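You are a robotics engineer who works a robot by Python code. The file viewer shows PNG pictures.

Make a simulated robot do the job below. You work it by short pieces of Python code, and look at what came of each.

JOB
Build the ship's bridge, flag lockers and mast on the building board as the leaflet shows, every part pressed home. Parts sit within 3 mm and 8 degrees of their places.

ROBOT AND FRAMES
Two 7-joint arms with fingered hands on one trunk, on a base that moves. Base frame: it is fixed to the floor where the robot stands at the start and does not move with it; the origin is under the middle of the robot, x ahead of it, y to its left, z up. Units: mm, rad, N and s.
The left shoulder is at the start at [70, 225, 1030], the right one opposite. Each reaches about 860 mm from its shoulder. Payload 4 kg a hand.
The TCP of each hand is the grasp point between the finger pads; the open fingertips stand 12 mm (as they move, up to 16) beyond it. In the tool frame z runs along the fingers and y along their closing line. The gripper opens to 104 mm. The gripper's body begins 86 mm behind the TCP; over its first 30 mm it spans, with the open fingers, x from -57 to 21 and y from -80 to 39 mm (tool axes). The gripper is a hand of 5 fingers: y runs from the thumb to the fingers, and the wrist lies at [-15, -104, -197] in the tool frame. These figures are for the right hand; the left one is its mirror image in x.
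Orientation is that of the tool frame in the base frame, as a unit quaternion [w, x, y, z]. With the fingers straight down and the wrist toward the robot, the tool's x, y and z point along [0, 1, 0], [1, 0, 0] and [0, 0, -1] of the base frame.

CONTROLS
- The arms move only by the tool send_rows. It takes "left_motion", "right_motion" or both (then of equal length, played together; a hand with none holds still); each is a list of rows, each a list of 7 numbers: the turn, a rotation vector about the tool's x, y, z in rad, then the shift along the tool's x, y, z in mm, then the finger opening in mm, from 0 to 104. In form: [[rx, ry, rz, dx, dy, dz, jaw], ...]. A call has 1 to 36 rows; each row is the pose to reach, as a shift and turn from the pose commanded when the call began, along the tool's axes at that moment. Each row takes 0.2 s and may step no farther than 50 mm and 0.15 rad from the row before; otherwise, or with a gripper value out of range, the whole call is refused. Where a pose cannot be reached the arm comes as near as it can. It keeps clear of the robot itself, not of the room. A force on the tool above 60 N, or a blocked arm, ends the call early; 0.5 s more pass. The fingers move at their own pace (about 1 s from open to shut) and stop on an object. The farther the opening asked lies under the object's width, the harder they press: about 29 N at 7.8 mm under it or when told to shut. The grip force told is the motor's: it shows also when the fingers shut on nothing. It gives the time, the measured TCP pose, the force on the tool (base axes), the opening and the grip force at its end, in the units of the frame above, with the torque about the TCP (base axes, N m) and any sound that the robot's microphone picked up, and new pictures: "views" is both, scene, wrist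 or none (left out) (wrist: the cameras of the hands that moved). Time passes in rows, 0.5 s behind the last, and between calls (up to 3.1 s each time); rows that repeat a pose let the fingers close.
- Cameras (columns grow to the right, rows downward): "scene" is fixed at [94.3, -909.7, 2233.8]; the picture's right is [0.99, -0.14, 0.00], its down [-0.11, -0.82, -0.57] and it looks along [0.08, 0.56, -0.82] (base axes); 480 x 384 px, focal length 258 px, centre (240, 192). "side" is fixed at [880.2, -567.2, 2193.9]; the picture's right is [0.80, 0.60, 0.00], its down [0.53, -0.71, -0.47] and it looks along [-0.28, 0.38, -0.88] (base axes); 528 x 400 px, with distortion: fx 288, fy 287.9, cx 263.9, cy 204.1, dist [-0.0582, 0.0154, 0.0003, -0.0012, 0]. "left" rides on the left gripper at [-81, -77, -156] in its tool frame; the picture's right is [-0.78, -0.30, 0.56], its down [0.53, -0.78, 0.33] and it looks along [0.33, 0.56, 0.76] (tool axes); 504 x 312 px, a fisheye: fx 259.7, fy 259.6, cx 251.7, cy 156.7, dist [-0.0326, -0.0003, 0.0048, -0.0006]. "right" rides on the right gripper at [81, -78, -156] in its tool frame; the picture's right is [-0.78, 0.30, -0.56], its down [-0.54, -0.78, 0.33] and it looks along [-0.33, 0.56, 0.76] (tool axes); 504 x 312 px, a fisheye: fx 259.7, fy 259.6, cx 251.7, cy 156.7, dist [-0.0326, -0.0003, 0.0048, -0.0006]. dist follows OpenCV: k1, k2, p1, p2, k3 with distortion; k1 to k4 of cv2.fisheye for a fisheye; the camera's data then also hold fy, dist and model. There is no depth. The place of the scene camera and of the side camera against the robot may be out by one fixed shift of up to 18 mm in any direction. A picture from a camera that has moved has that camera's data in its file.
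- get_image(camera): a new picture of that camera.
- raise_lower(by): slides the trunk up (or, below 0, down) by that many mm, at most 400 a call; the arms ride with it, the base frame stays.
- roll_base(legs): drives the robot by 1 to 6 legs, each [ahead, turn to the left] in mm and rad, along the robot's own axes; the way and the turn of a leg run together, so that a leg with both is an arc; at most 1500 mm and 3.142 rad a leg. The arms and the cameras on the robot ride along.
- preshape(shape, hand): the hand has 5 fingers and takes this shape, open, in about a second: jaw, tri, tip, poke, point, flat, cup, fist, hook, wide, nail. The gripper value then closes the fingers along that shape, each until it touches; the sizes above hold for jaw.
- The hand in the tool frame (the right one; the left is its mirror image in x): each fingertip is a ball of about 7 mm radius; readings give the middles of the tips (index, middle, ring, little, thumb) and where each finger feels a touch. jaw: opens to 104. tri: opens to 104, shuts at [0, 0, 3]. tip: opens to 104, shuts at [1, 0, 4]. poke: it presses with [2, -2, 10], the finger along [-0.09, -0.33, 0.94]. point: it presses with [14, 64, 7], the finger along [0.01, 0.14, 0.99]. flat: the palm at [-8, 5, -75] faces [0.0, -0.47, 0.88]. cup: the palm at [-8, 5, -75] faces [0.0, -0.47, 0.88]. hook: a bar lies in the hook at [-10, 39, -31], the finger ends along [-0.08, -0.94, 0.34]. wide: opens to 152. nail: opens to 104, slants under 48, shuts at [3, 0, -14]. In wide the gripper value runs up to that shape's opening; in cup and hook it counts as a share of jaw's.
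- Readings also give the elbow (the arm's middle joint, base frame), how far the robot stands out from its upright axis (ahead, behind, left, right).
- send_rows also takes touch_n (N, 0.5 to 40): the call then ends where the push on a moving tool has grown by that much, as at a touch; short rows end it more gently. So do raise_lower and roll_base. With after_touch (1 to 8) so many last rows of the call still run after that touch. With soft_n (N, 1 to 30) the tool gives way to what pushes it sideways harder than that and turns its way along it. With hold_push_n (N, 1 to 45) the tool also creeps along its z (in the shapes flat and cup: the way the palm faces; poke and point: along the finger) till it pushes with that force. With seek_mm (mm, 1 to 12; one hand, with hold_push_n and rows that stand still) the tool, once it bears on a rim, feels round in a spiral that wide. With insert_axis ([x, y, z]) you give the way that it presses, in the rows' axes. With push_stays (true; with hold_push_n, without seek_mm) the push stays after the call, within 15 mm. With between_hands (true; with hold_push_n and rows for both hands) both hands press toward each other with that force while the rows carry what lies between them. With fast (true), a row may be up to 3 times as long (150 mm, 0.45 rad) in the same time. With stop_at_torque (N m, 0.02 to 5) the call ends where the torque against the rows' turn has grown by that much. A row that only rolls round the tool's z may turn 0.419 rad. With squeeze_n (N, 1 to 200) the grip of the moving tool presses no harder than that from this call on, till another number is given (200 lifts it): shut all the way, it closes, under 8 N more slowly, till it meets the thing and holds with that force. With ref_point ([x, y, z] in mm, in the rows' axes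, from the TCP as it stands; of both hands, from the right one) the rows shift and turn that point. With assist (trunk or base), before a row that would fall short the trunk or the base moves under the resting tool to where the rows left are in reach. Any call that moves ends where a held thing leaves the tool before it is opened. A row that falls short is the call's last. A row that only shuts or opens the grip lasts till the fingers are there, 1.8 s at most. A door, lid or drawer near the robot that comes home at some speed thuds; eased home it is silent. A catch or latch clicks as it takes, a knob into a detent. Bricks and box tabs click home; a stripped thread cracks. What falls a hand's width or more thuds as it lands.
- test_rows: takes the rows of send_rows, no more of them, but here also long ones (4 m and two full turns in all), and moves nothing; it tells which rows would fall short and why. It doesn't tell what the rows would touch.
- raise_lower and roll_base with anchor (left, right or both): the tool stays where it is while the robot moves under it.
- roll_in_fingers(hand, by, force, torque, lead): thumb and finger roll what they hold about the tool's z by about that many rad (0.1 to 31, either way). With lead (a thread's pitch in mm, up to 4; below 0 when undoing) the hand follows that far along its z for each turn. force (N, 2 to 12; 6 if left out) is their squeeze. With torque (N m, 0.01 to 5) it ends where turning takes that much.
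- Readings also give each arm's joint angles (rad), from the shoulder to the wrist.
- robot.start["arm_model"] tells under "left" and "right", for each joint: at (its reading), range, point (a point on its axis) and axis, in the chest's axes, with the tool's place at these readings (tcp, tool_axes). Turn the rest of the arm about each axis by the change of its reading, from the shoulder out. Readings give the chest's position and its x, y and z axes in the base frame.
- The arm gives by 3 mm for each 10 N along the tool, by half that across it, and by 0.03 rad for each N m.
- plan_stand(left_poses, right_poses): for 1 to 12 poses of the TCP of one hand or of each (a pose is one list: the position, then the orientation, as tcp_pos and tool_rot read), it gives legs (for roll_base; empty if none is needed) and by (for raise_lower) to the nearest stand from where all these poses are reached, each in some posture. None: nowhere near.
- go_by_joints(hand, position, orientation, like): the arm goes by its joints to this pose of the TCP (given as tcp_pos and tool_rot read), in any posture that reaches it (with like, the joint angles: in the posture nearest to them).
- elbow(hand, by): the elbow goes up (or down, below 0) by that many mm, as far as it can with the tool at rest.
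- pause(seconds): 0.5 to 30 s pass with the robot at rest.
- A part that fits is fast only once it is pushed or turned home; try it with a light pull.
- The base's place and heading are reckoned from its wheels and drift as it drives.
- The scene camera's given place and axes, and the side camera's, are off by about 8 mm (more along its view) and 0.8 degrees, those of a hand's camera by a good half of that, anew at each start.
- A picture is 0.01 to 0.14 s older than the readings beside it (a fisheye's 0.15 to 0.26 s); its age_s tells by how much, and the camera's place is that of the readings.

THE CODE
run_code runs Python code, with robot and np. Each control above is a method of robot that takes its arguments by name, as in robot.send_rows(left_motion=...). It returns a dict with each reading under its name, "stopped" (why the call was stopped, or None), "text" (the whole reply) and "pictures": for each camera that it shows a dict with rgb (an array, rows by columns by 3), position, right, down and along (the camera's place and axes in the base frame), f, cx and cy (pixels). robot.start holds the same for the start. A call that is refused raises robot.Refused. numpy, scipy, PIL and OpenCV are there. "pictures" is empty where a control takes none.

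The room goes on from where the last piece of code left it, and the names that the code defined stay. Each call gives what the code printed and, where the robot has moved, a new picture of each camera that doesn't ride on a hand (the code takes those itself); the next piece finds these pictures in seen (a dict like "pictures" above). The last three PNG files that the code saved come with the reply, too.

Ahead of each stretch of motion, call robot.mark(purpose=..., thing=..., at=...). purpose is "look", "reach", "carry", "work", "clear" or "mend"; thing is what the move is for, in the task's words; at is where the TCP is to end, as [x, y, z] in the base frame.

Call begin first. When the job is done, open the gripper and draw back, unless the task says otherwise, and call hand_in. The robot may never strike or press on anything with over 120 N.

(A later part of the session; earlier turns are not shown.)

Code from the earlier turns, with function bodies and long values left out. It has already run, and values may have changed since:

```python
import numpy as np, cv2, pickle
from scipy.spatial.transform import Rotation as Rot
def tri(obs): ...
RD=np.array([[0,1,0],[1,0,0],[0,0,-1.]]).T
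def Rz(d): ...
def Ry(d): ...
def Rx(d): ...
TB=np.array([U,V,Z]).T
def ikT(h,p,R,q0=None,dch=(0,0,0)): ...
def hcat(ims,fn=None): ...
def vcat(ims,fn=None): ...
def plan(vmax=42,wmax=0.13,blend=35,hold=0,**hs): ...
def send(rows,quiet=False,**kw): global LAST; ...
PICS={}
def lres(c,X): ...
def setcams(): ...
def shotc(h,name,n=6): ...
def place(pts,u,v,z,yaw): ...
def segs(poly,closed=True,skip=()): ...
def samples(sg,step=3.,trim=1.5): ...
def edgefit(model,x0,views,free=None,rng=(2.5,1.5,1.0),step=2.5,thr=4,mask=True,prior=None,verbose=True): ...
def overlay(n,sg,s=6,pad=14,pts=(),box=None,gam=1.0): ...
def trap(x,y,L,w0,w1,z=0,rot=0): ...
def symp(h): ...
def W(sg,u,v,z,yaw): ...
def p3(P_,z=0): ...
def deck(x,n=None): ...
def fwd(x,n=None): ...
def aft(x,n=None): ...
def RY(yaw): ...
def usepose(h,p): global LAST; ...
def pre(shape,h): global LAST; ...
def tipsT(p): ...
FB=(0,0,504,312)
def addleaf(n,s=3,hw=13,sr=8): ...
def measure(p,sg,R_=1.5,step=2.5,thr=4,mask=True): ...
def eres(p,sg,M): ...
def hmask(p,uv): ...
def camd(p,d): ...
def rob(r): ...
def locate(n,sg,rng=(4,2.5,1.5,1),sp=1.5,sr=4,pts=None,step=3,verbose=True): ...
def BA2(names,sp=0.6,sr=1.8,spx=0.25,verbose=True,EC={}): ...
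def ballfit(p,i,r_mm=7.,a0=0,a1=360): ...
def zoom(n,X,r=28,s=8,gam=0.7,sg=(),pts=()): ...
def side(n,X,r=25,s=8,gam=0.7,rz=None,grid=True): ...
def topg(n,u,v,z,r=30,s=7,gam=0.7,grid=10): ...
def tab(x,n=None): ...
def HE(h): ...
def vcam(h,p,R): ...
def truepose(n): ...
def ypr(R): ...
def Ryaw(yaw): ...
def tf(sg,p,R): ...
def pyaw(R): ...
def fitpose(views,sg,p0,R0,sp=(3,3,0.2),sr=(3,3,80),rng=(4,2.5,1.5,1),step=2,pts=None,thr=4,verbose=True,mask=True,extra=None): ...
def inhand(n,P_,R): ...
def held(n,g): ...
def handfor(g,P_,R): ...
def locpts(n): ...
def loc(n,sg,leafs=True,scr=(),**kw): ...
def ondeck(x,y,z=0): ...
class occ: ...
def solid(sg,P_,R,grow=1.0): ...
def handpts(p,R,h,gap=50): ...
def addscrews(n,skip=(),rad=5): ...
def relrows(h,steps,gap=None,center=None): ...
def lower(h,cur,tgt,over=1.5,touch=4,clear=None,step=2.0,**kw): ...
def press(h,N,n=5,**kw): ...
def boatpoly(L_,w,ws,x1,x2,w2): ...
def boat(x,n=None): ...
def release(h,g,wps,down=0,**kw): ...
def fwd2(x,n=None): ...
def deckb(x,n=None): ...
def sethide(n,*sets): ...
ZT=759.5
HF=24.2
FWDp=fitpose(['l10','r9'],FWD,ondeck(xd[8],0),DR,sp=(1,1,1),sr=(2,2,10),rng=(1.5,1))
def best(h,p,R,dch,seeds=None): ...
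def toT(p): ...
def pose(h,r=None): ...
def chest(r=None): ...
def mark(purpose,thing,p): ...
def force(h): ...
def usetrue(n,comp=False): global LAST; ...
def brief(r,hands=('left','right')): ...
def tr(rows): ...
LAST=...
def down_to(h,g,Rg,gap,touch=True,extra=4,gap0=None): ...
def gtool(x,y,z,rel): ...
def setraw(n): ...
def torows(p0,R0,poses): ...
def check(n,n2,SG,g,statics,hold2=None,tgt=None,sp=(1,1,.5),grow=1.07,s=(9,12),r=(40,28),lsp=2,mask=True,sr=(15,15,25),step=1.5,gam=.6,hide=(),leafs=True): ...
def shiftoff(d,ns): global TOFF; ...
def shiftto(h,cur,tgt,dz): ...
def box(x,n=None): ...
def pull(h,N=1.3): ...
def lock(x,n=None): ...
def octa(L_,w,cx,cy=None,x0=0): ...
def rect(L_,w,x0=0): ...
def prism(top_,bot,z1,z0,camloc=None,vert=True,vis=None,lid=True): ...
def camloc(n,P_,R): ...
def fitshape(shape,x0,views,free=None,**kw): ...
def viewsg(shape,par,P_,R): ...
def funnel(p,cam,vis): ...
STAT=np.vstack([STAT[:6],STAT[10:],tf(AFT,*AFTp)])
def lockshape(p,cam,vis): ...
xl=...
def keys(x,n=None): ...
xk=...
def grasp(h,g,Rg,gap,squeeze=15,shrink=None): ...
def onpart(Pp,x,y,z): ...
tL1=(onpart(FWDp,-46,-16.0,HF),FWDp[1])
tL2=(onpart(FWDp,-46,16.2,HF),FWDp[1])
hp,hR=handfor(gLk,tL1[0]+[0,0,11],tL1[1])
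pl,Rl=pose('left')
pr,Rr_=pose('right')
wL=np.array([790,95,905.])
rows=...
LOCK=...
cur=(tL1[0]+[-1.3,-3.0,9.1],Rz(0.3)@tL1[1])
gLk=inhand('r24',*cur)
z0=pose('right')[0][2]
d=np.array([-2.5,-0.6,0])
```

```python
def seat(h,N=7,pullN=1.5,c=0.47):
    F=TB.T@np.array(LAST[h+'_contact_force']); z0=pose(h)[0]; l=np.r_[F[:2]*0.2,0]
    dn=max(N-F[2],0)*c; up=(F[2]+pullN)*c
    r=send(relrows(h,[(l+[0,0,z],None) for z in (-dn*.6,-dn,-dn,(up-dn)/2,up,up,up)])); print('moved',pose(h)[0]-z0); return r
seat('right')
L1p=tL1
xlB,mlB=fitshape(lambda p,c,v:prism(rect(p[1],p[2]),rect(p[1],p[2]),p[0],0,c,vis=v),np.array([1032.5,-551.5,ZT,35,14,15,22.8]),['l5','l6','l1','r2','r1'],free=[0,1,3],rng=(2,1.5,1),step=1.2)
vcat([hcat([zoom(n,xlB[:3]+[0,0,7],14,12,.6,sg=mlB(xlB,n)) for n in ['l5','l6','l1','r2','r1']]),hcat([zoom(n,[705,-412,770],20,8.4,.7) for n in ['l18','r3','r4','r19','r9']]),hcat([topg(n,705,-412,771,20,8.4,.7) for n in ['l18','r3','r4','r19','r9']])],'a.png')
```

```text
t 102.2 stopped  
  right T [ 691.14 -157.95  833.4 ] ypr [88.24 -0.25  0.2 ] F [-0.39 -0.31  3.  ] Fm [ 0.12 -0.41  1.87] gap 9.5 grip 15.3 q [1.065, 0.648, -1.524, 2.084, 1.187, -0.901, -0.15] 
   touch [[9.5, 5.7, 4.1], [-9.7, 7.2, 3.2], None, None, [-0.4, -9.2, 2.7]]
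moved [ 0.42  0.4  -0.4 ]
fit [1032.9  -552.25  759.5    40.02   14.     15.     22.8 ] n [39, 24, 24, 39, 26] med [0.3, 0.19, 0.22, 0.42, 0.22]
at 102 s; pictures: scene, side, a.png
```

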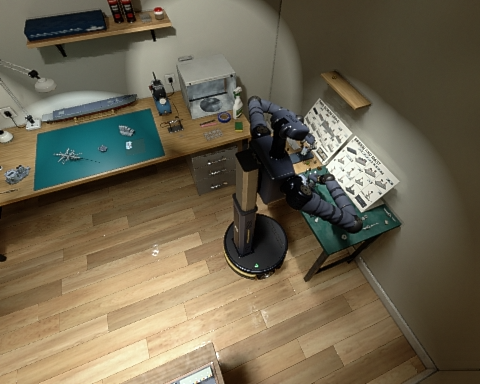

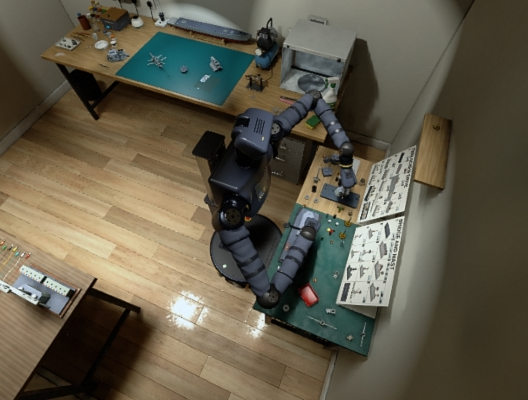

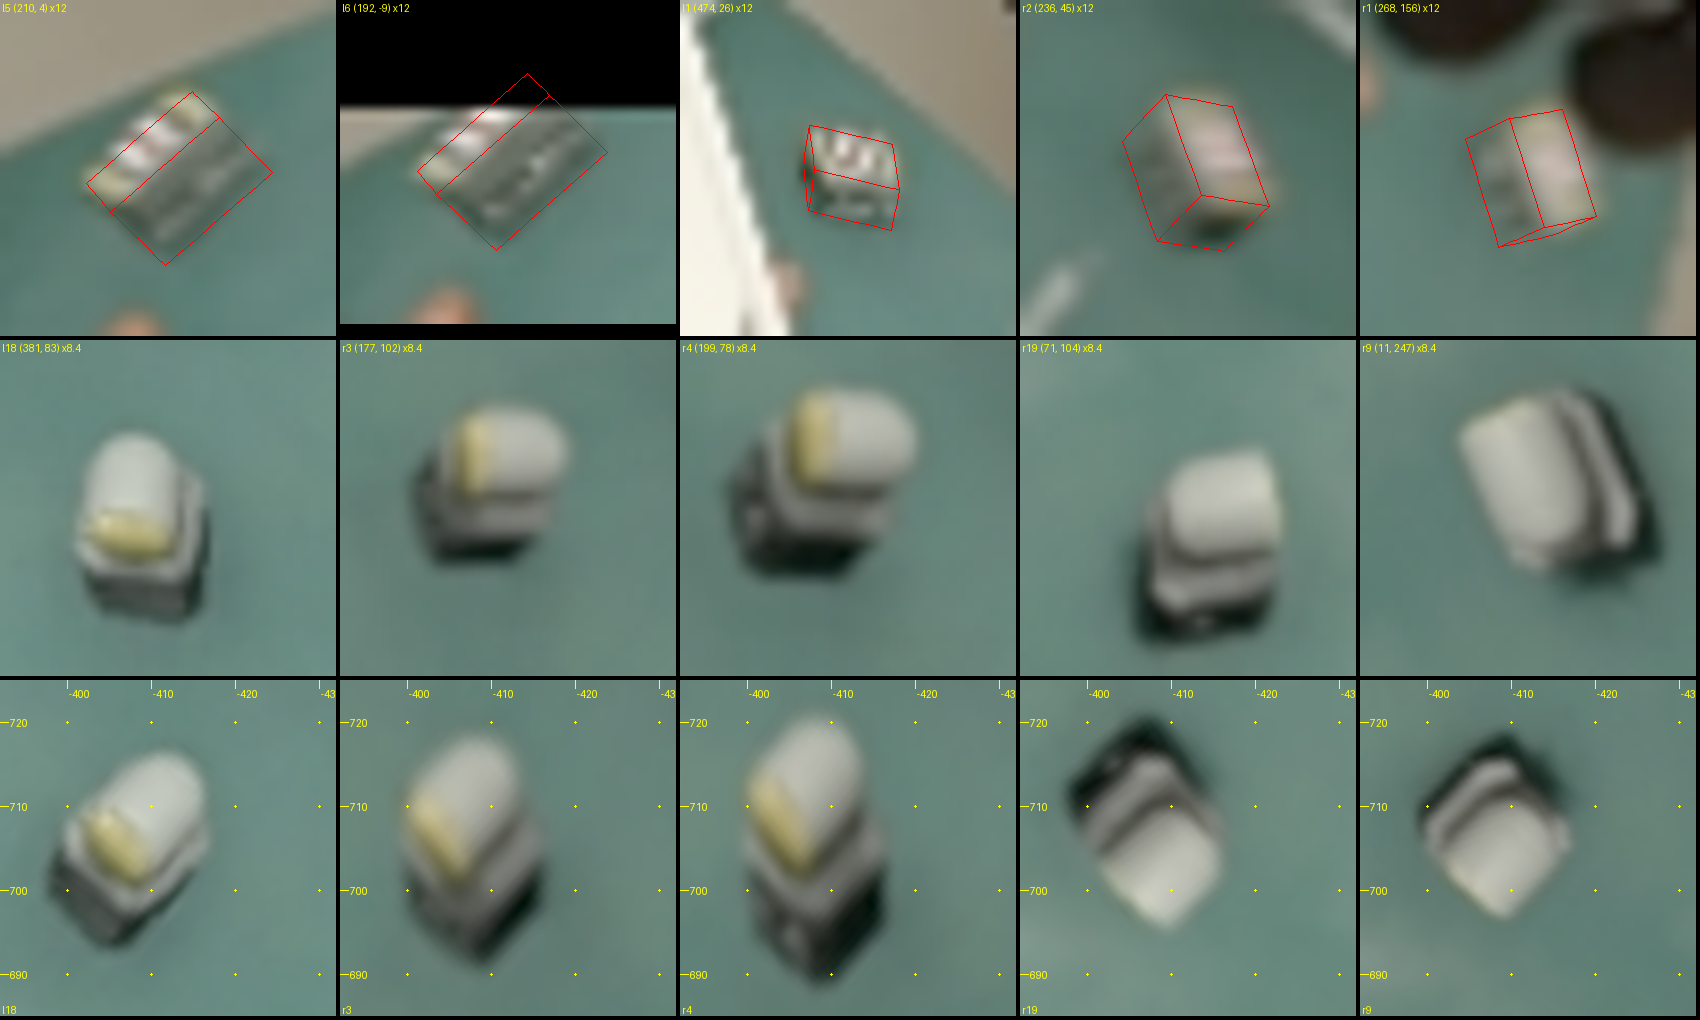

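```python
z0=pose('right')[0]
r=send(relrows('right',[([0,0,z],None) for z in (1,1.7,1.7,1.7)])); print(pose('right')[0]-z0)
def RYL(yaw,lean=0,pitch=0): return Rz(yaw)@Ry(-pitch)@Rx(lean)@RD
# the leaflet's right edge, from two close pictures
E0,_=tri([(PICS['r16'],(371/3,819/3)),(PICS['r1'],(681/3,540/3)),(PICS['r17'],(402/3,837/3)),(PICS['l5'],(764/3,160/3))]); print(E0,_)
E1,_=tri([(PICS['r1'],(994/3,201/3)),(PICS['r5'],(1425/3,219/3))]); print(E1,_)
def leafdist(X):
    X=np.atleast_2d(X); e=(E1-E0)/np.linalg.norm(E1-E0); d=X-E0; s_=np.clip(d@e,0,np.linalg.norm(E1-E0)); q=d-s_[:,None]*e; q[:,1]=np.minimum(q[:,1],0); return np.linalg.norm(q,axis=1)
def clearleaf(h,rows):
    p0,R0=pose(h); sx=1 if h=='right' else -1; out=[]
    for w in rows:
        R=R0@Rot.from_rotvec(w[:3]).as_matrix(); P_=p0+R0@w[3:6]
        out.append([leafdist(P_+R@[81*sx,-78,-156])[0],leafdist(P_+np.array([[x*sx,y,z] for x in(-58,24) for y in(-68,74) for z in(-40,-129)])@R.T).min()])
    print('camera, hand to leaflet',np.min(out,0))
Rg=RYL(-43,13); gR=np.array([xlB[0],xlB[1],ZT+14.7]); print(leafdist(gR+Rg@[81,-78,-156]),ikT('right',gR,Rg))
p0,R0=pose('right'); hv=gR+[0,0,45]
rows=release('right',26,[(p0+[0,0,48],R0,30),([900,-490,875],RYL(-10,6),44),(hv+[-15,0,18],RYL(-40,13),50),(hv,Rg,50)],hold=2,blend=30,wmax=0.14)
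tr(rows); clearleaf('right',rows['right_motion'])
```

```text
t 103.1 stopped  
  right T [ 691.31 -158.1   834.1 ] ypr [88.24 -0.15  0.33] F [-0.11 -0.8  -3.6 ] Fm [ 0.11  0.4  -3.37] gap 9.3 grip 14.8 q [1.066, 0.648, -1.522, 2.086, 1.189, -0.902, -0.148] 
   touch [[9.3, 5.6, 4.8], [-8.8, 6.6, 3.2], None, None, [0.6, -8.5, 3.5]]
[ 0.17 -0.15  0.7 ]
[ 934.1  -430.7   766.31] [array([-0.3,  0.4]), array([0.3, 0.2]), array([0.1, 0.4]), array([-0.4,  0.8])]
[1082.01 -429.53 1025.63] [array([-0.1, -0.2]), array([-0. ,  0.2])]
[45.26] (array([ 0.83,  0.63, -0.82,  1.03,  0.47, -0.96,  1.2 ]), np.float64(0.0), np.float64(0.0), array([ 611.59, -566.19, 1006.48]))
22 rows; every row is in reach
camera, hand to leaflet [60.97 56.68]
at 103 s; pictures: scene, side
```

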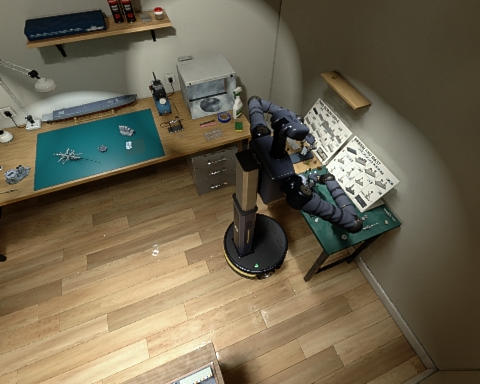

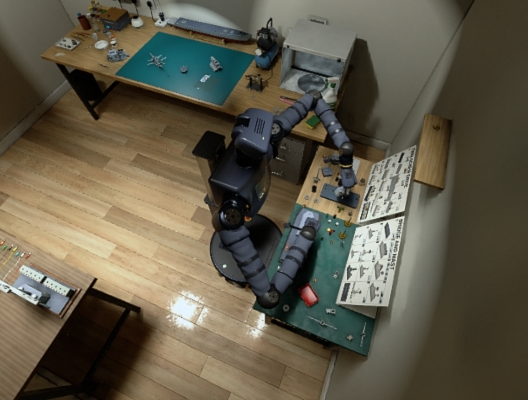

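```python
mark('reach','far flag locker',hv)
r=send(rows)
shotc('right','r27'); loc('r27',STAT)
PlB=fitpose('r27',viewsg(lockshape,xl[4:],np.array(xlB[:3]),Ryaw(xlB[3])),np.array(xlB[:3]),Ryaw(xlB[3]),sp=(3,3,.2),sr=(3,3,60),rng=(2.5,1.5,1,1),step=1.2)
overlay('r27',list(tf(viewsg(lockshape,xl[4:],*PlB)('r27'),*PlB)),3,box=FB,gam=.6).save('r.png')
hcat([zoom('r27',PlB[0]+[0,0,7],22,12,.5,sg=tf(viewsg(lockshape,xl[4:],*PlB)('r27'),*PlB)),zoom('r27',PlB[0]+[0,0,7],22,12,.5)],'a.png')
```

```text
t 108.5 stopped  
  right T [1035.78 -552.    822.7 ] ypr [-42.64  -0.15  13.08] F [-0.15 -0.17  0.1 ] Fm [0.71 0.08 0.04] gap 48.6 grip 0.0 q [1.042, 0.763, -1.173, 1.124, 0.672, -0.967, 1.335] 
   touch None
loc r27 leaf 0 screws 0 edges 0 None shift [0. 0. 0.] [ 0. -0. -0.] tcp true [1036.77 -553.06  820.34] read [1035.78 -552.    822.7 ] [1036.76 -553.07  820.35]
pose [1035.53 -553.58  759.46] ypr [48.28  0.   -0.01] d [  2.63  -1.33  -0.04  -0.24  -0.12 144.16] sd [ 0.1   0.12  0.2   2.95  2.95 12.88] [(121, 0.22)]
at 109 s; pictures: scene, side, r.png, a.png
```

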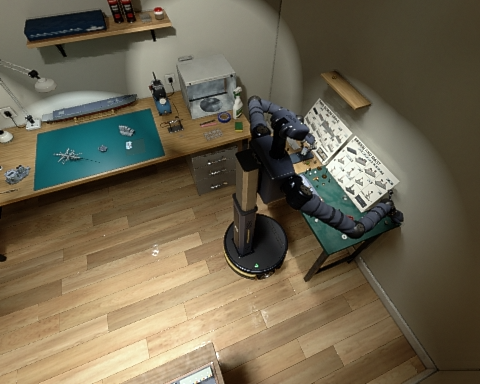

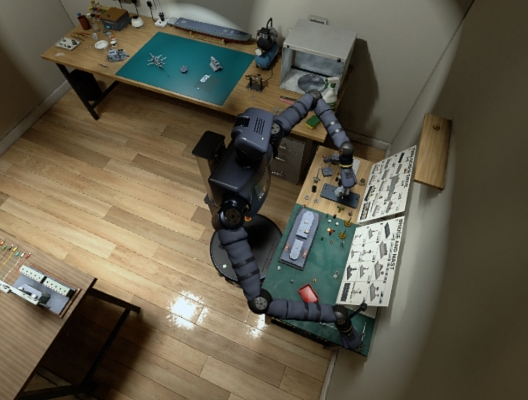

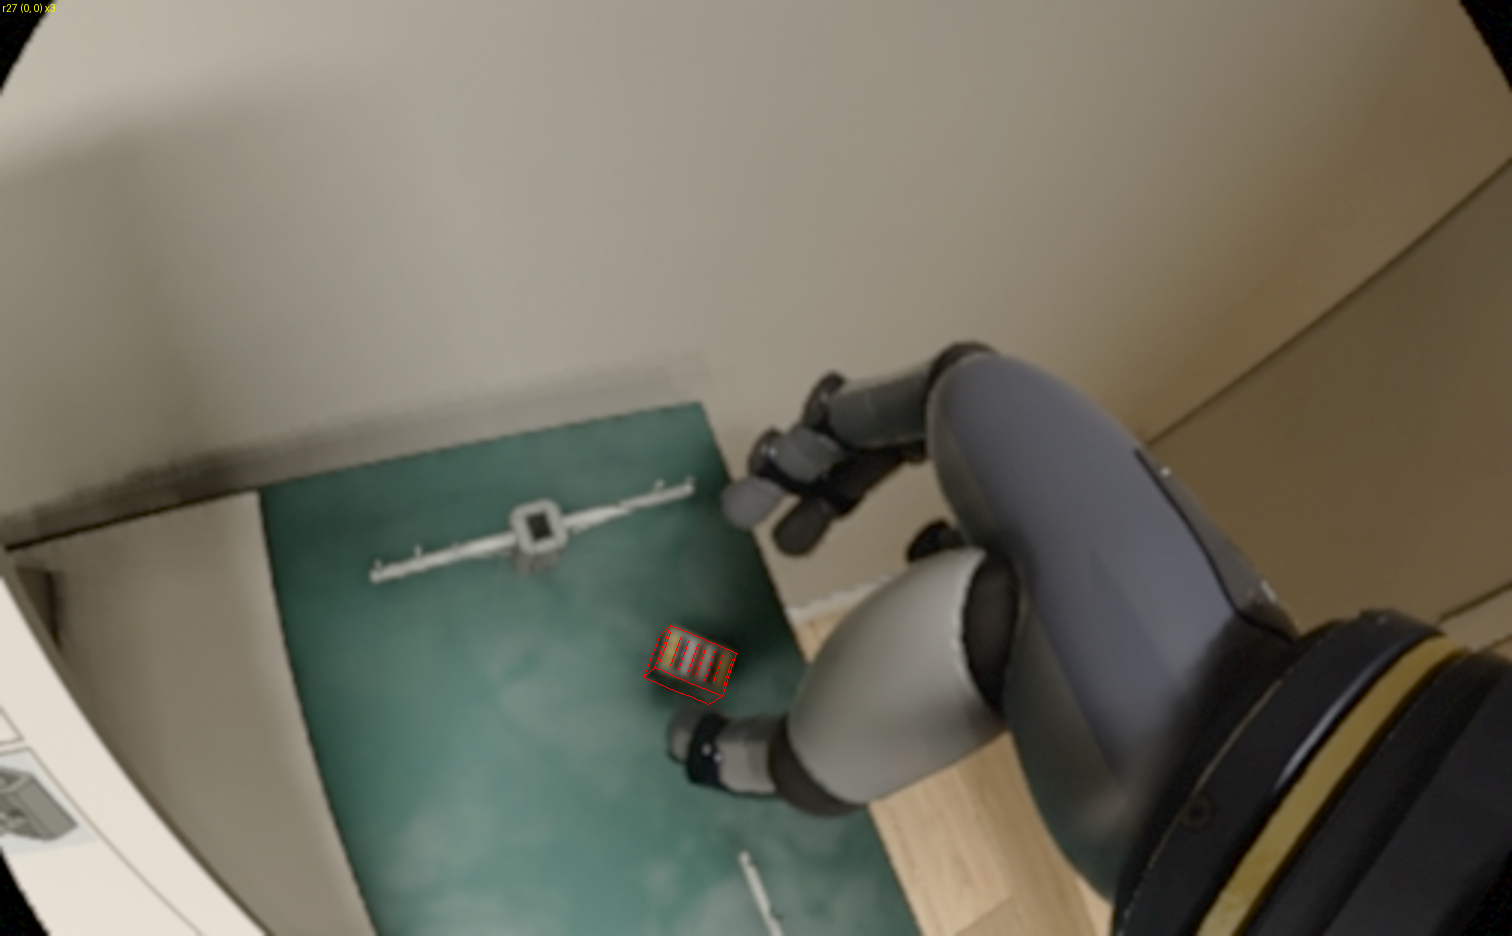

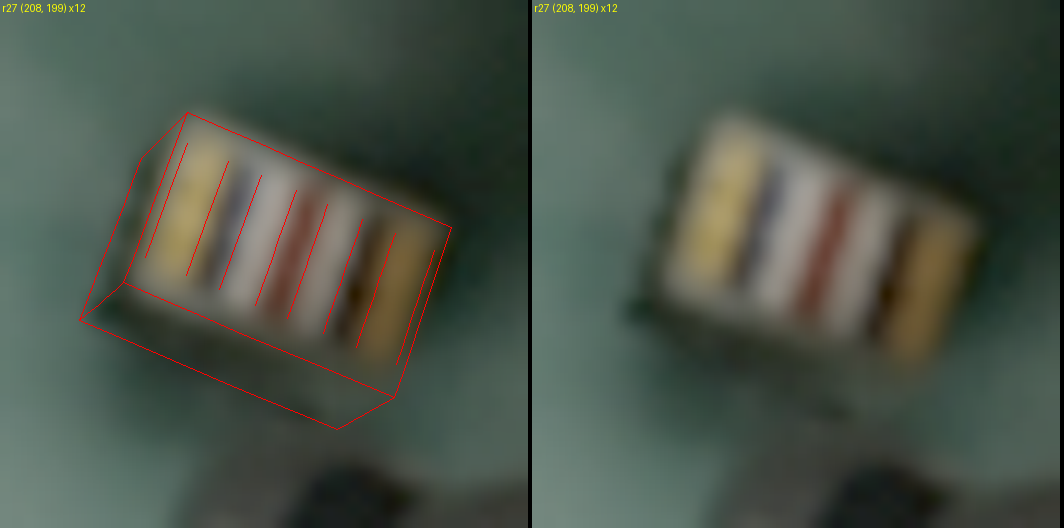

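```python
usetrue('r27')
gR=np.array([PlB[0][0]-0.3,PlB[0][1],ZT+14.2]); Rg=RYL(-41,13)
mark('reach','far flag locker',gR)
r=down_to('right',gR,Rg,27,extra=4)
r=send({'right_motion':[[0,0,0,0,0,0,0]]*2},squeeze_n=15)
shotc('right','r28')
PlB2=fitpose('r28',viewsg(lockshape,xl[4:],*PlB),*PlB,sp=(2,2,.5),sr=(5,5,30),rng=(2,1.5,1,1),step=1.2,mask=False); gLk=inhand('r28',*PlB2); print(gLk[0],truepose('r28')[0])
hcat([zoom('r28',PlB2[0]+[0,0,7],26,12,.5,sg=tf(viewsg(lockshape,xl[4:],*PlB2)('r28'),*PlB2)),zoom('r28',PlB2[0]+[0,0,7],26,12,.5)],'a.png')
```

```text
true r27 [1036.77 -553.06  820.34] [-42.49  -0.33  13.1 ]
t 111.4 stopped stopped in row 5 (right hand): the force on the tool changed by as much as was asked; the  
  right T [1031.92 -552.09  774.5 ] ypr [-41.5    0.26  12.87] F [-1.11  0.51  0.5 ] Fm  gap 26.4 grip 0.1 q [0.977, 0.716, -1.175, 1.026, 0.648, -0.864, 1.321] 
   touch [None, [-13.4, 18.1, 12.0], None, None, None]
t 112.7 stopped  
  right T [1031.8  -552.16  774.3 ] ypr [-41.5    0.26  12.87] F [ 0.77 -0.21  1.5 ] Fm [ 0.24 -0.34  1.23] gap 10.5 grip 10.7 q [0.977, 0.716, -1.175, 1.026, 0.648, -0.864, 1.321] 
   touch [[8.9, 8.1, 3.8], [-9.2, 8.5, 4.3], None, None, [0.6, -6.6, 2.2]]
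pose [1035.79 -553.4   759.16] ypr [48.62  0.06 -0.11] d [ 0.27  0.17 -0.3  -1.85 -0.64  5.86] sd [ 0.14  0.23  0.47  4.72  4.73 16.96] [(93, 0.28)]
[-1.19  4.59 13.19] [1031.22 -551.72  772.3 ]
at 113 s; pictures: scene, side, a.png
```

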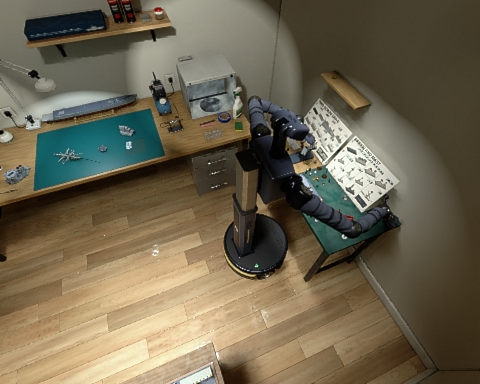

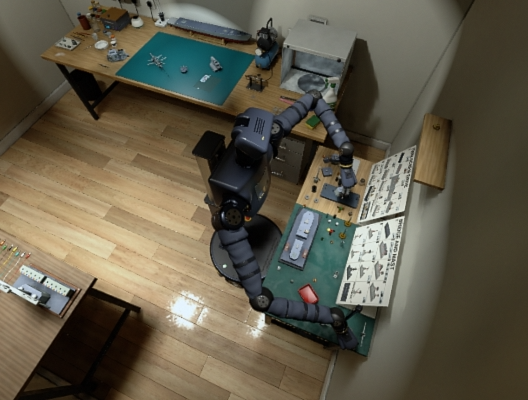

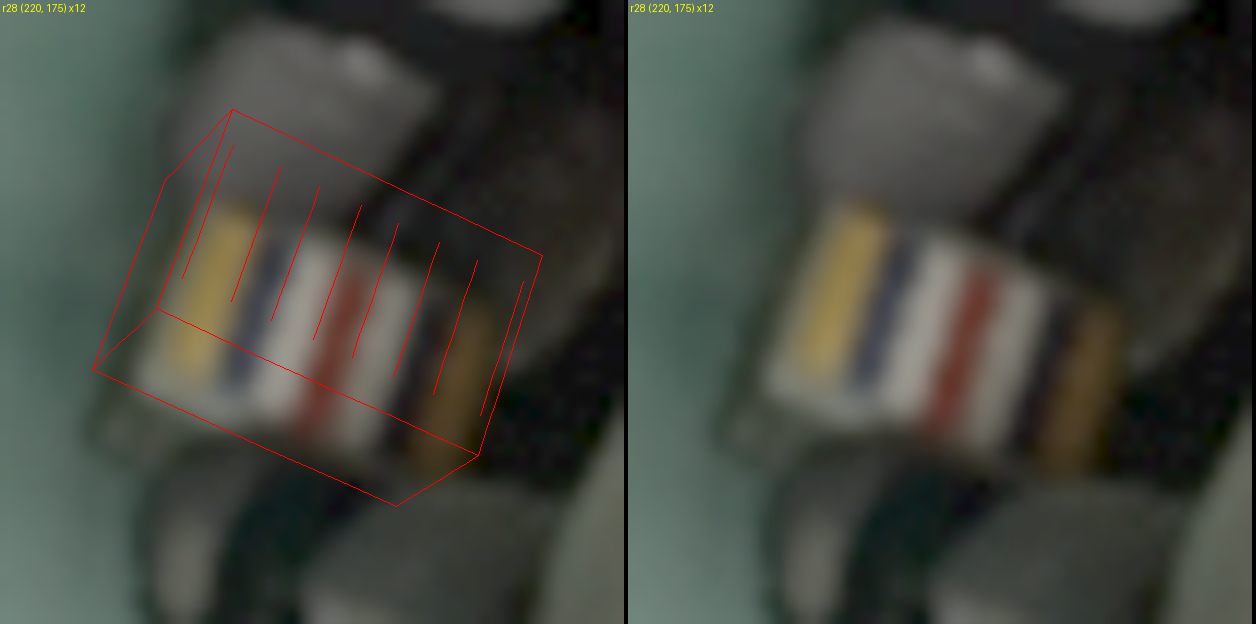

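```python
PICS['r28']['position']=PICS['r28']['position']+[0,0,1.9]
hp_,hR_=truepose('r28'); c0=hp_+hR_@[0,0.6,0]; c0[2]=ZT; c0+=0
init=(c0+Rz(-41.5)@[0,1.5,0],Ryaw(48.5))
def locksg(n,P_,R):
    sg=lockshape(xl[4:],camloc(n,P_,R),None)[0]; return np.array(sg)
PlB2=fitpose('r28',locksg('r28',*init),*init,sp=(1,1,.2),sr=(5,5,15),rng=(1.5,1,1),step=1.2,mask=False); gLk=inhand('r28',*PlB2); print(gLk[0])
hcat([zoom('r28',PlB2[0]+[0,0,7],26,12,.5,sg=tf(locksg('r28',*PlB2),*PlB2))],'a.png')
usetrue('r28',True)
# the locker is the same both ways round: take the way that puts the hand at yaw +89
tL2=(tL2[0],FWDp[1]@Rz(180)); hp,hR=handfor(gLk,tL2[0]+[0,0,12],tL2[1]); print(hp,ypr(hR))
pr,Rr_=pose('right')
rows=plan(vmax=38,wmax=0.14,right=[(pr+[0,0,20],Rr_,0),(pr+[-15,0,70],RYL(-40,13),0),([900,-490,875],RYL(-10,13),0),(hp+[0,-10,35],RYL(82,13),0),(hp+[0,0,14],hR,0),(hp,hR,0)],hold=2,blend=25)
tr(rows); clearleaf('right',rows['right_motion'])
```

```text
pose [1031.78 -550.55  759.42] ypr [49.49 -0.02  0.07] d [-0.89  0.44 -0.08  1.11  0.74 17.24] sd [0.11 0.13 0.2  4.62 4.68 9.38] [(132, 0.25)]
[-2.06 -0.3  14.7 ]
true r28 [1031.22 -551.72  774.2 ] [-41.5    0.23  12.81]
[ 660.77 -157.84  844.27] [88.36  0.17 12.79]
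21 rows; every row is in reach
camera, hand to leaflet [55.11 62.54]
at 113 s; pictures: scene, side, a.png
```

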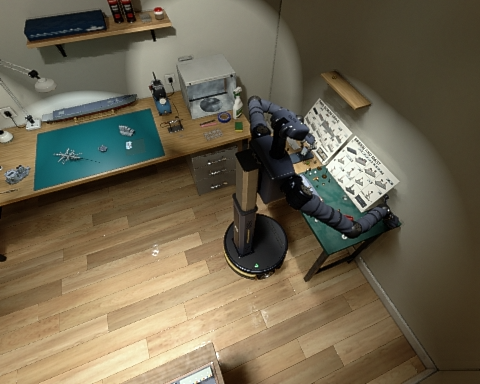

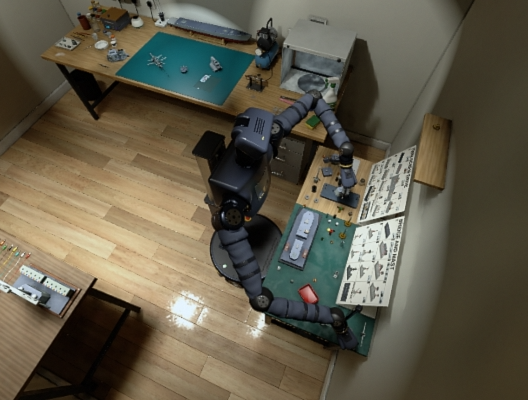

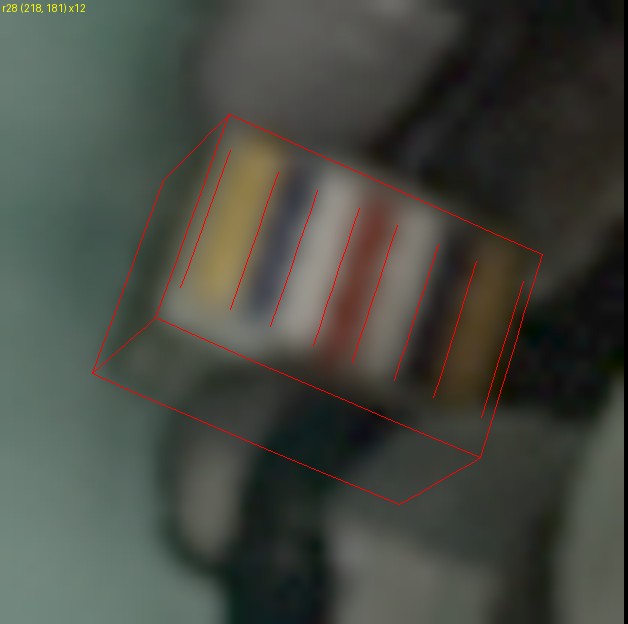

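```python
mark('carry','flag locker',hp)
r=send(rows)
shotc('right','r29')
STAT=np.vstack([STAT,tf(segs(p3(rect(15,22.8),14)),*L1p)])
LOCK=locksg('r29',*held('r29',gLk))
P_=check('r29',None,LOCK,gLk,STAT,None,tL2,sp=(.7,.7,.3),sr=(10,10,12),s=(11,),r=(26,),step=1.2,mask=False)
overlay('r29',list(STAT)+keys(xk),3,box=FB,gam=.7).save('r.png')
```

```text
t 117.1 stopped  
  right T [ 661.97 -159.66  847.9 ] ypr [88.53 -0.16 12.81] F [-0.09 -0.7  -0.1 ] Fm [ 0.   -0.19  0.06] gap 10.6 grip 10.7 q [1.009, 0.642, -1.428, 2.051, 1.428, -0.997, -0.209] 
   touch [[7.5, 8.5, 3.7], [-8.9, 8.2, 3.2], None, None, [-0.5, -7.5, 3.5]]
loc r29 leaf 1 screws 4 edges 203 0.14 shift [-1.99  0.99  0.41] [-5.14 -0.05 -0.47] tcp true [ 660.49 -157.24  846.33] read [ 661.97 -159.66  847.9 ] [ 662.44 -157.3   846.32]
held [-0.28  0.64 14.05]
pose [ 659.5  -157.    831.42] ypr [-179.31    0.23   -0.2 ] d [ 0.25  0.5  -0.11  0.64 -4.37 21.79] sd [0.12 0.18 0.28 8.48 7.13 7.53] [(152, 0.23)]
off target 1 [-0.03  1.14 13.94] [ 0.21 -0.24  1.35]
at 117 s; pictures: scene, side, a.png, r.png
```

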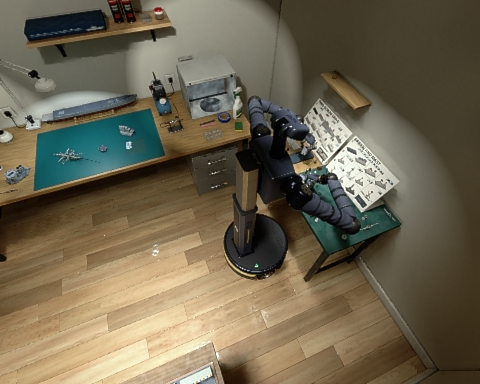

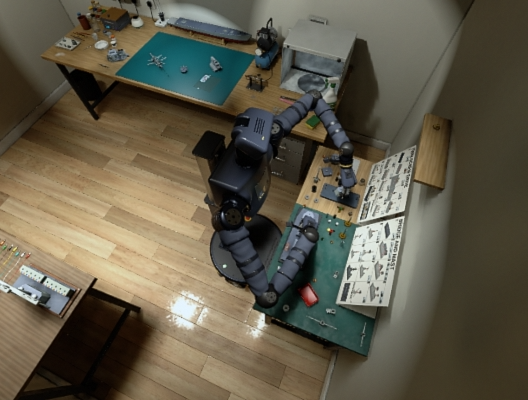

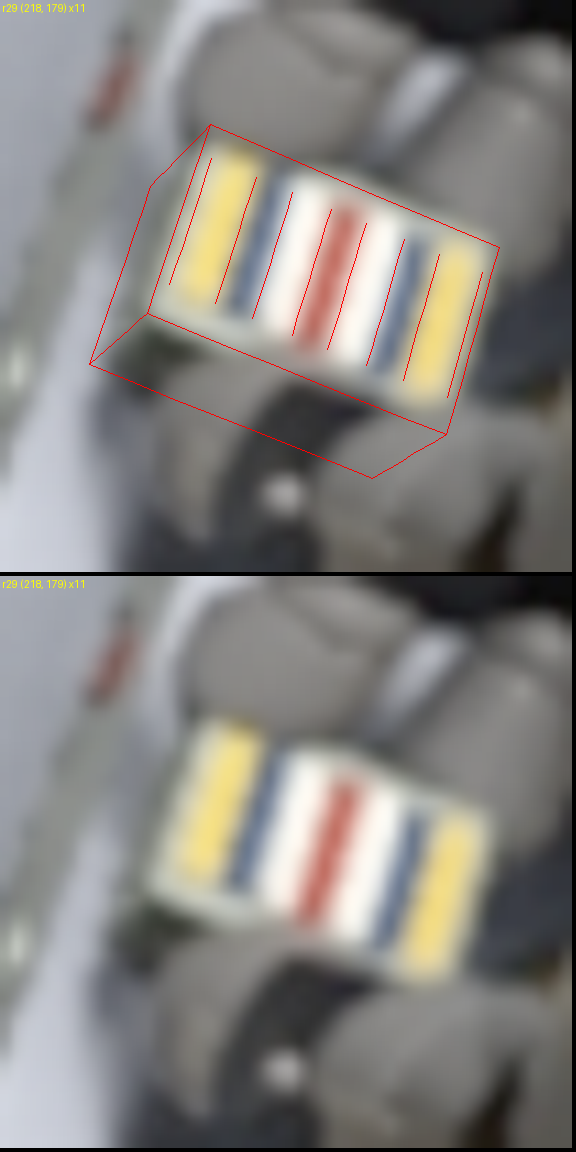

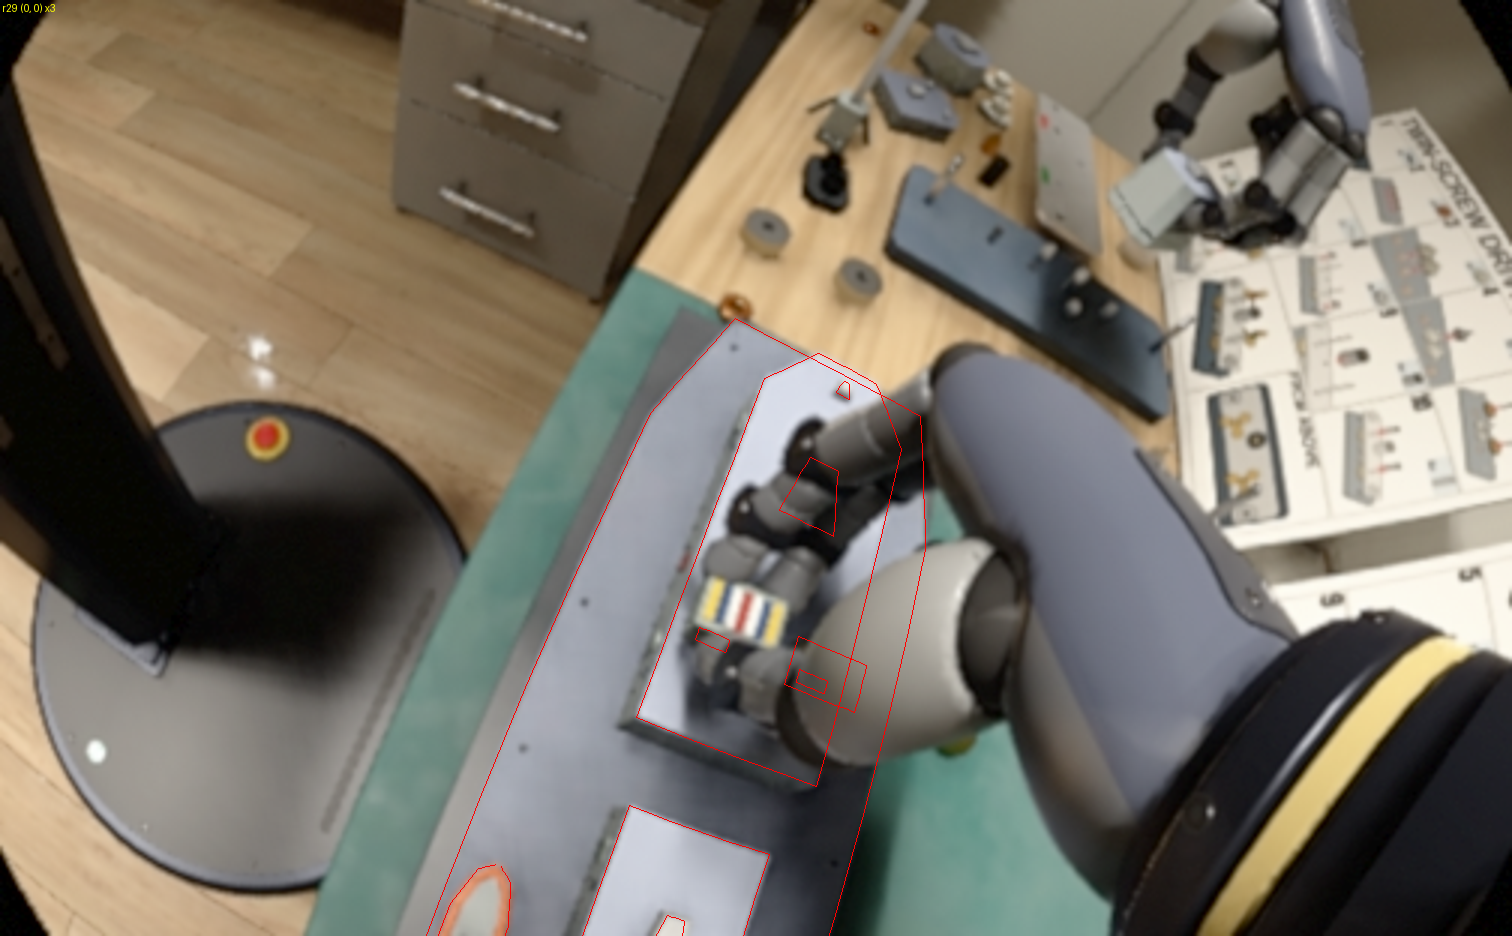

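```python
usetrue('r29'); gLk=inhand('r29',*P_)
mark('work','flag locker',pose('right')[0]-[0,0,14])
def shiftto(h,cur,tgt,dz,tilt=False):
    d=tgt[0]+[0,0,dz]-cur[0]; rv=Rot.from_matrix(tgt[1]@cur[1].T).as_rotvec()
    if not tilt: rv[:2]=0
    print('shift',d,'turn',np.degrees(rv)); n=max(3,int(np.ceil(abs(d[2])/3)))
    st=[(np.r_[d[:2]*min(1,(i+1)/2),d[2]*(i+1)/n],rv*min(1,(i+1)/2)) for i in range(n)]
    return send(relrows(h,st+[st[-1]],center=cur[0]))
r=shiftto('right',P_,tL2,6.8)
shotc('right','r30')
P_=check('r30',None,LOCK,gLk,STAT,None,tL2,sp=(.7,.7,.3),sr=(10,10,12),s=(11,),r=(26,),step=1.2,mask=False)
```

```text
true r29 [ 660.49 -157.24  846.33] [88.46 -0.   12.81]
shift [ 0.03 -1.14 -7.14] turn [ 0.    0.   -1.35]
t 118.2 stopped  
  right T [ 658.73 -160.54  838.9 ] ypr [87.04 -0.1  12.81] F [-0.58  0.16 -0.3 ] Fm  gap 10.5 grip 10.7 q [0.99, 0.648, -1.435, 2.051, 1.396, -0.977, -0.188] 
   touch [[8.9, 7.2, 4.1], [-9.6, 8.6, 3.4], None, None, [-0.6, -7.1, 3.2]]
loc r30 leaf 1 screws 4 edges 204 0.15 shift [-1.62  1.48  1.17] [-6.43 -2.56 -1.51] tcp true [ 659.74 -157.82  837.78] read [ 658.73 -160.54  838.9 ] [ 660.79 -158.07  836.97]
held [-0.75  0.55  5.39]
pose [ 659.   -157.69  822.74] ypr [-179.17    0.68    0.52] d [  0.22  -0.1   -0.13 -10.08  -6.17  27.81] sd [0.14 0.16 0.28 8.09 8.13 7.69] [(156, 0.29)]
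off target 1 [-0.53  0.45  5.25] [-0.51 -0.69  1.48]
at 118 s; pictures: scene, side, a.png
```

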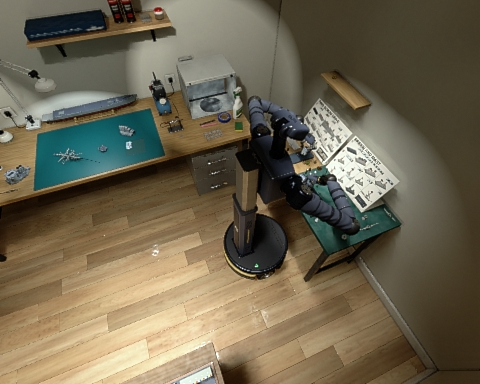

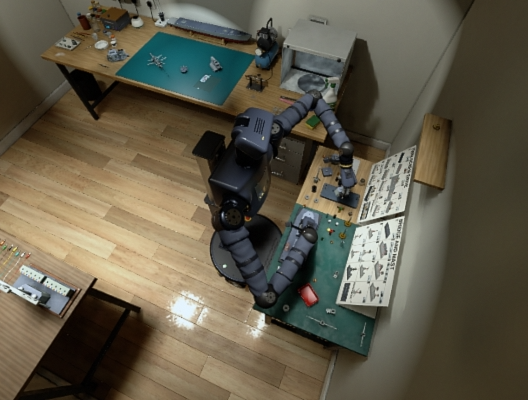

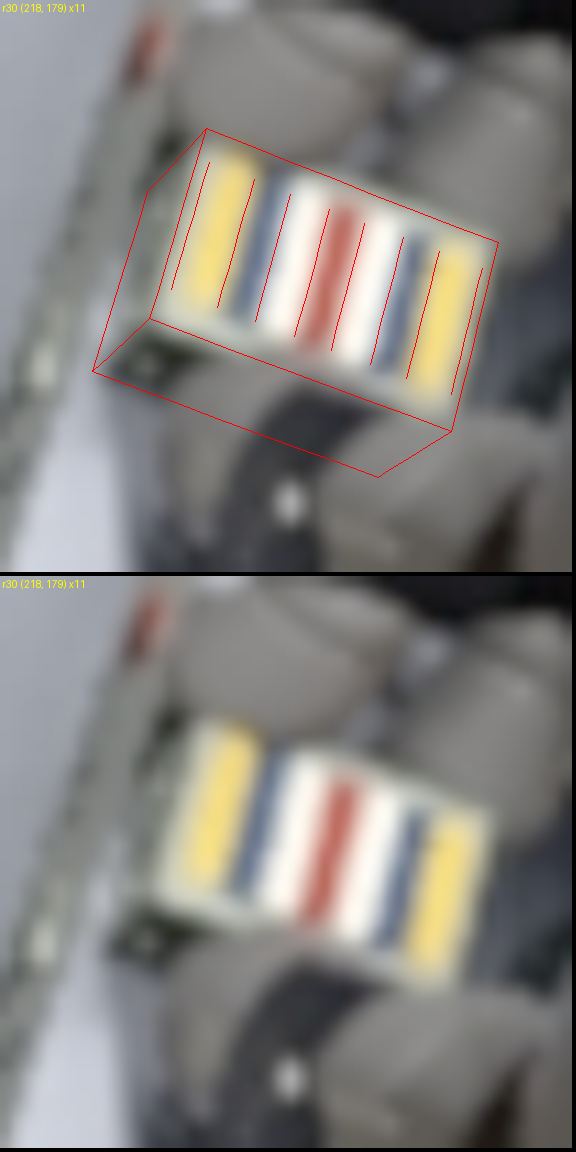

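```python
usetrue('r30'); z0=pose('right')[0][2]
r=lower('right',(P_[0],Rz(-0.5)@tL2[1]),tL2,touch=3,clear=0.6,over=2.5,step=1.5); print('down',z0-pose('right')[0][2])
```

```text
true r30 [ 659.74 -157.82  837.78] [87.    0.13 12.71]
shift [ 0.53 -0.45 -5.25] turn [0.  0.  0.5]
t 119.8 stopped stopped in row 6 (right hand): the force on the tool changed by as much as was asked; the  
  right T [ 660.06 -158.31  835.4 ] ypr [87.6  -0.17 12.8 ] F [1.17 1.65 1.5 ] Fm  gap 10.9 grip 12.7 q [0.986, 0.646, -1.436, 2.042, 1.4, -0.976, -0.206] 
   touch [[8.0, 6.9, 4.2], [-8.3, 7.7, 2.7], None, None, [-0.3, -6.9, 3.1]]
down 2.3753704204206088
at 120 s; pictures: scene, side
```

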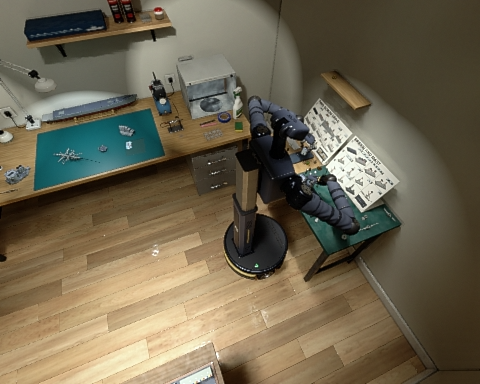

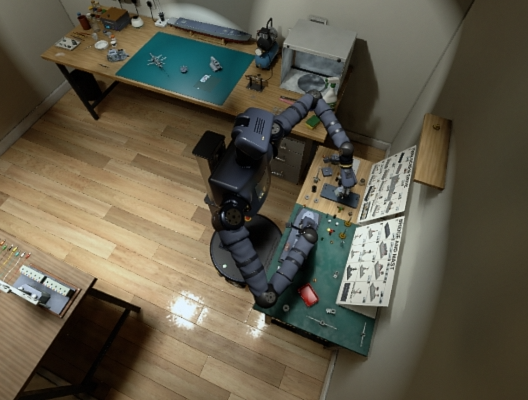

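```python
shotc('right','r31')
P_=check('r31',None,LOCK,gLk,STAT,None,tL2,sp=(.7,.7,.3),sr=(10,10,12),s=(11,),r=(26,),step=1.2,mask=False)
```

```text
loc r31 leaf 0 screws 4 edges 208 0.13 shift [-1.79  0.13  0.09] [-6.04 -3.17 -2.69] tcp true [ 660.18 -157.87  835.25] read [ 660.06 -158.31  835.4 ] [ 661.21 -156.79  835.48]
held [-0.28  0.51  2.86]
pose [ 659.47 -157.47  820.16] ypr [-179.15    1.12   -0.14] d [  0.23   0.17  -0.18   0.87 -11.74  20.38] sd [0.14 0.16 0.28 8.16 7.94 7.93] [(154, 0.27)]
off target 1 [-0.05  0.67  2.68] [ 0.16 -1.13  1.51]
at 120 s; pictures: a.png
```

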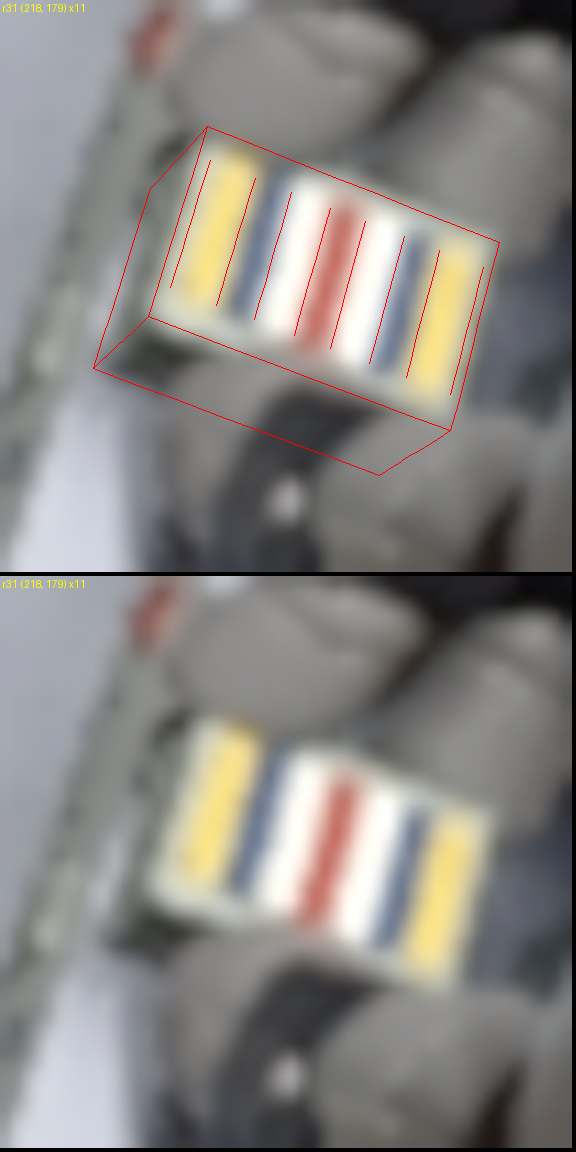

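```python
z0=pose('right')[0][2]
r=send(relrows('right',[([0.3,0.45,-z],None) for z in (1,2,3.2,4.4,5.6,6.5)]),touch_n=7); print('down',z0-pose('right')[0][2])
```

```text
t 121.3 stopped  HEARD snap
  right T [ 661.83 -159.42  831.5 ] ypr [87.71 -0.29 12.8 ] F [-0.61  0.06  4.3 ] Fm  gap 9.0 grip 15.3 q [0.979, 0.642, -1.44, 2.032, 1.398, -0.97, -0.216] 
   touch [[7.9, 8.2, 3.9], [-10.2, 8.8, 4.5], None, None, [0.6, -7.1, 3.1]]
down 3.8999999999999773
at 121 s; pictures: scene, side
```

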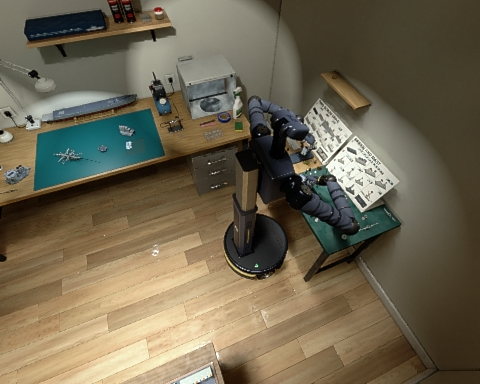

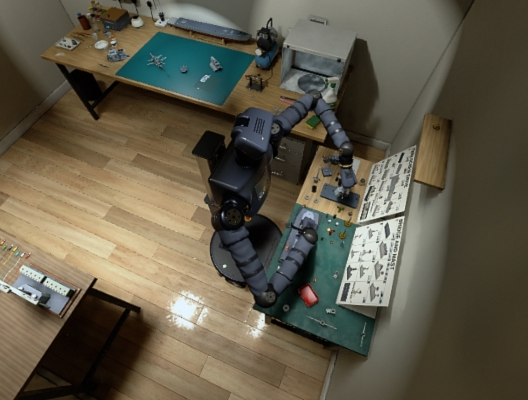

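```python
z0=pose('right')[0]
r=send(relrows('right',[([0,0,z],None) for z in (2,3.3,3.3,3.3)])); print(pose('right')[0]-z0)
L2p=tL2; STAT=np.vstack([STAT,tf(segs(p3(rect(15,22.8),14)),*L2p)])
def cylx(x0,x1,r,zc,cam,cap=True,n=10):
    """a cylinder along local x: its two outline edges and the rims seen from cam"""
    a=np.arctan2(cam[2]-zc,cam[1]); out=[]
    for s_ in(1,-1):
        y,z=r*np.cos(a+s_*np.pi/2),zc+r*np.sin(a+s_*np.pi/2); out.append((np.array([x0,y,z]),np.array([x1,y,z])))
    for x,full in((x1,cam[0]>x1),(x0,cam[0]<x0)):
        t=np.linspace(a-np.pi/2,a+np.pi/2,6); P_=np.c_[np.full(6,x),r*np.cos(t),zc+r*np.sin(t)]; out+=segs(P_,False)
    return out
def lamp(p,cam,vis):
    H,a,b,c,x0,x1,r,zc=p
    if vis is None: vis=(prism(octa(a,b,c),octa(a,b,c),H,0,cam)[1],cam)
    T=p3(octa(a,b,c),H); sg=prism(octa(a,b,c),octa(a,b,c),H,0,vis=vis[0],lid=False,vert=False)[0]+[(T[i],T[(i+1)%8]) for i in range(8) if vis[0][i]]
    return sg+cylx(x0,x1,r,zc,vis[1]),vis
vs=['l18','l19','r3','r4','r19','r9','r22','r23','l5']
xs,ms=fitshape(lamp,np.array([706.5,-408,ZT,45,11,14,14,2,-5,5.5,5,17]),vs,free=[0,1,3]+list(range(4,12)),rng=(2,1.5,1,1),step=1.2)
hcat([zoom(n,xs[:3]+[0,0,10],18,9,.7,sg=ms(xs,n)) for n in ['l18','r3','r19','r9','r22']],'a.png')
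```

```text
t 122.3 stopped  
  right T [ 661.78 -159.61  831.9 ] ypr [87.73 -0.19 12.93] F [0.44 2.78 0.6 ] Fm [0.72 2.16 0.83] gap 8.6 grip 15.2 q [0.979, 0.644, -1.44, 2.035, 1.396, -0.972, -0.213] 
   touch [[7.9, 8.3, 4.3], [-10.1, 8.8, 4.1], None, None, [0.7, -6.2, 2.6]]
[-0.05 -0.19  0.4 ]
fit [ 706.24 -408.    759.5    47.53   10.32   13.33   13.61    2.3    -5.08    5.69    4.61   18.48] n [55, 54, 43, 55, 50, 63, 36, 44, 48] med [0.28, 0.16, 0.21, 0.16, 0.2, 0.18, 0.23, 0.29, 0.14]
at 122 s; pictures: scene, side, a.png
```

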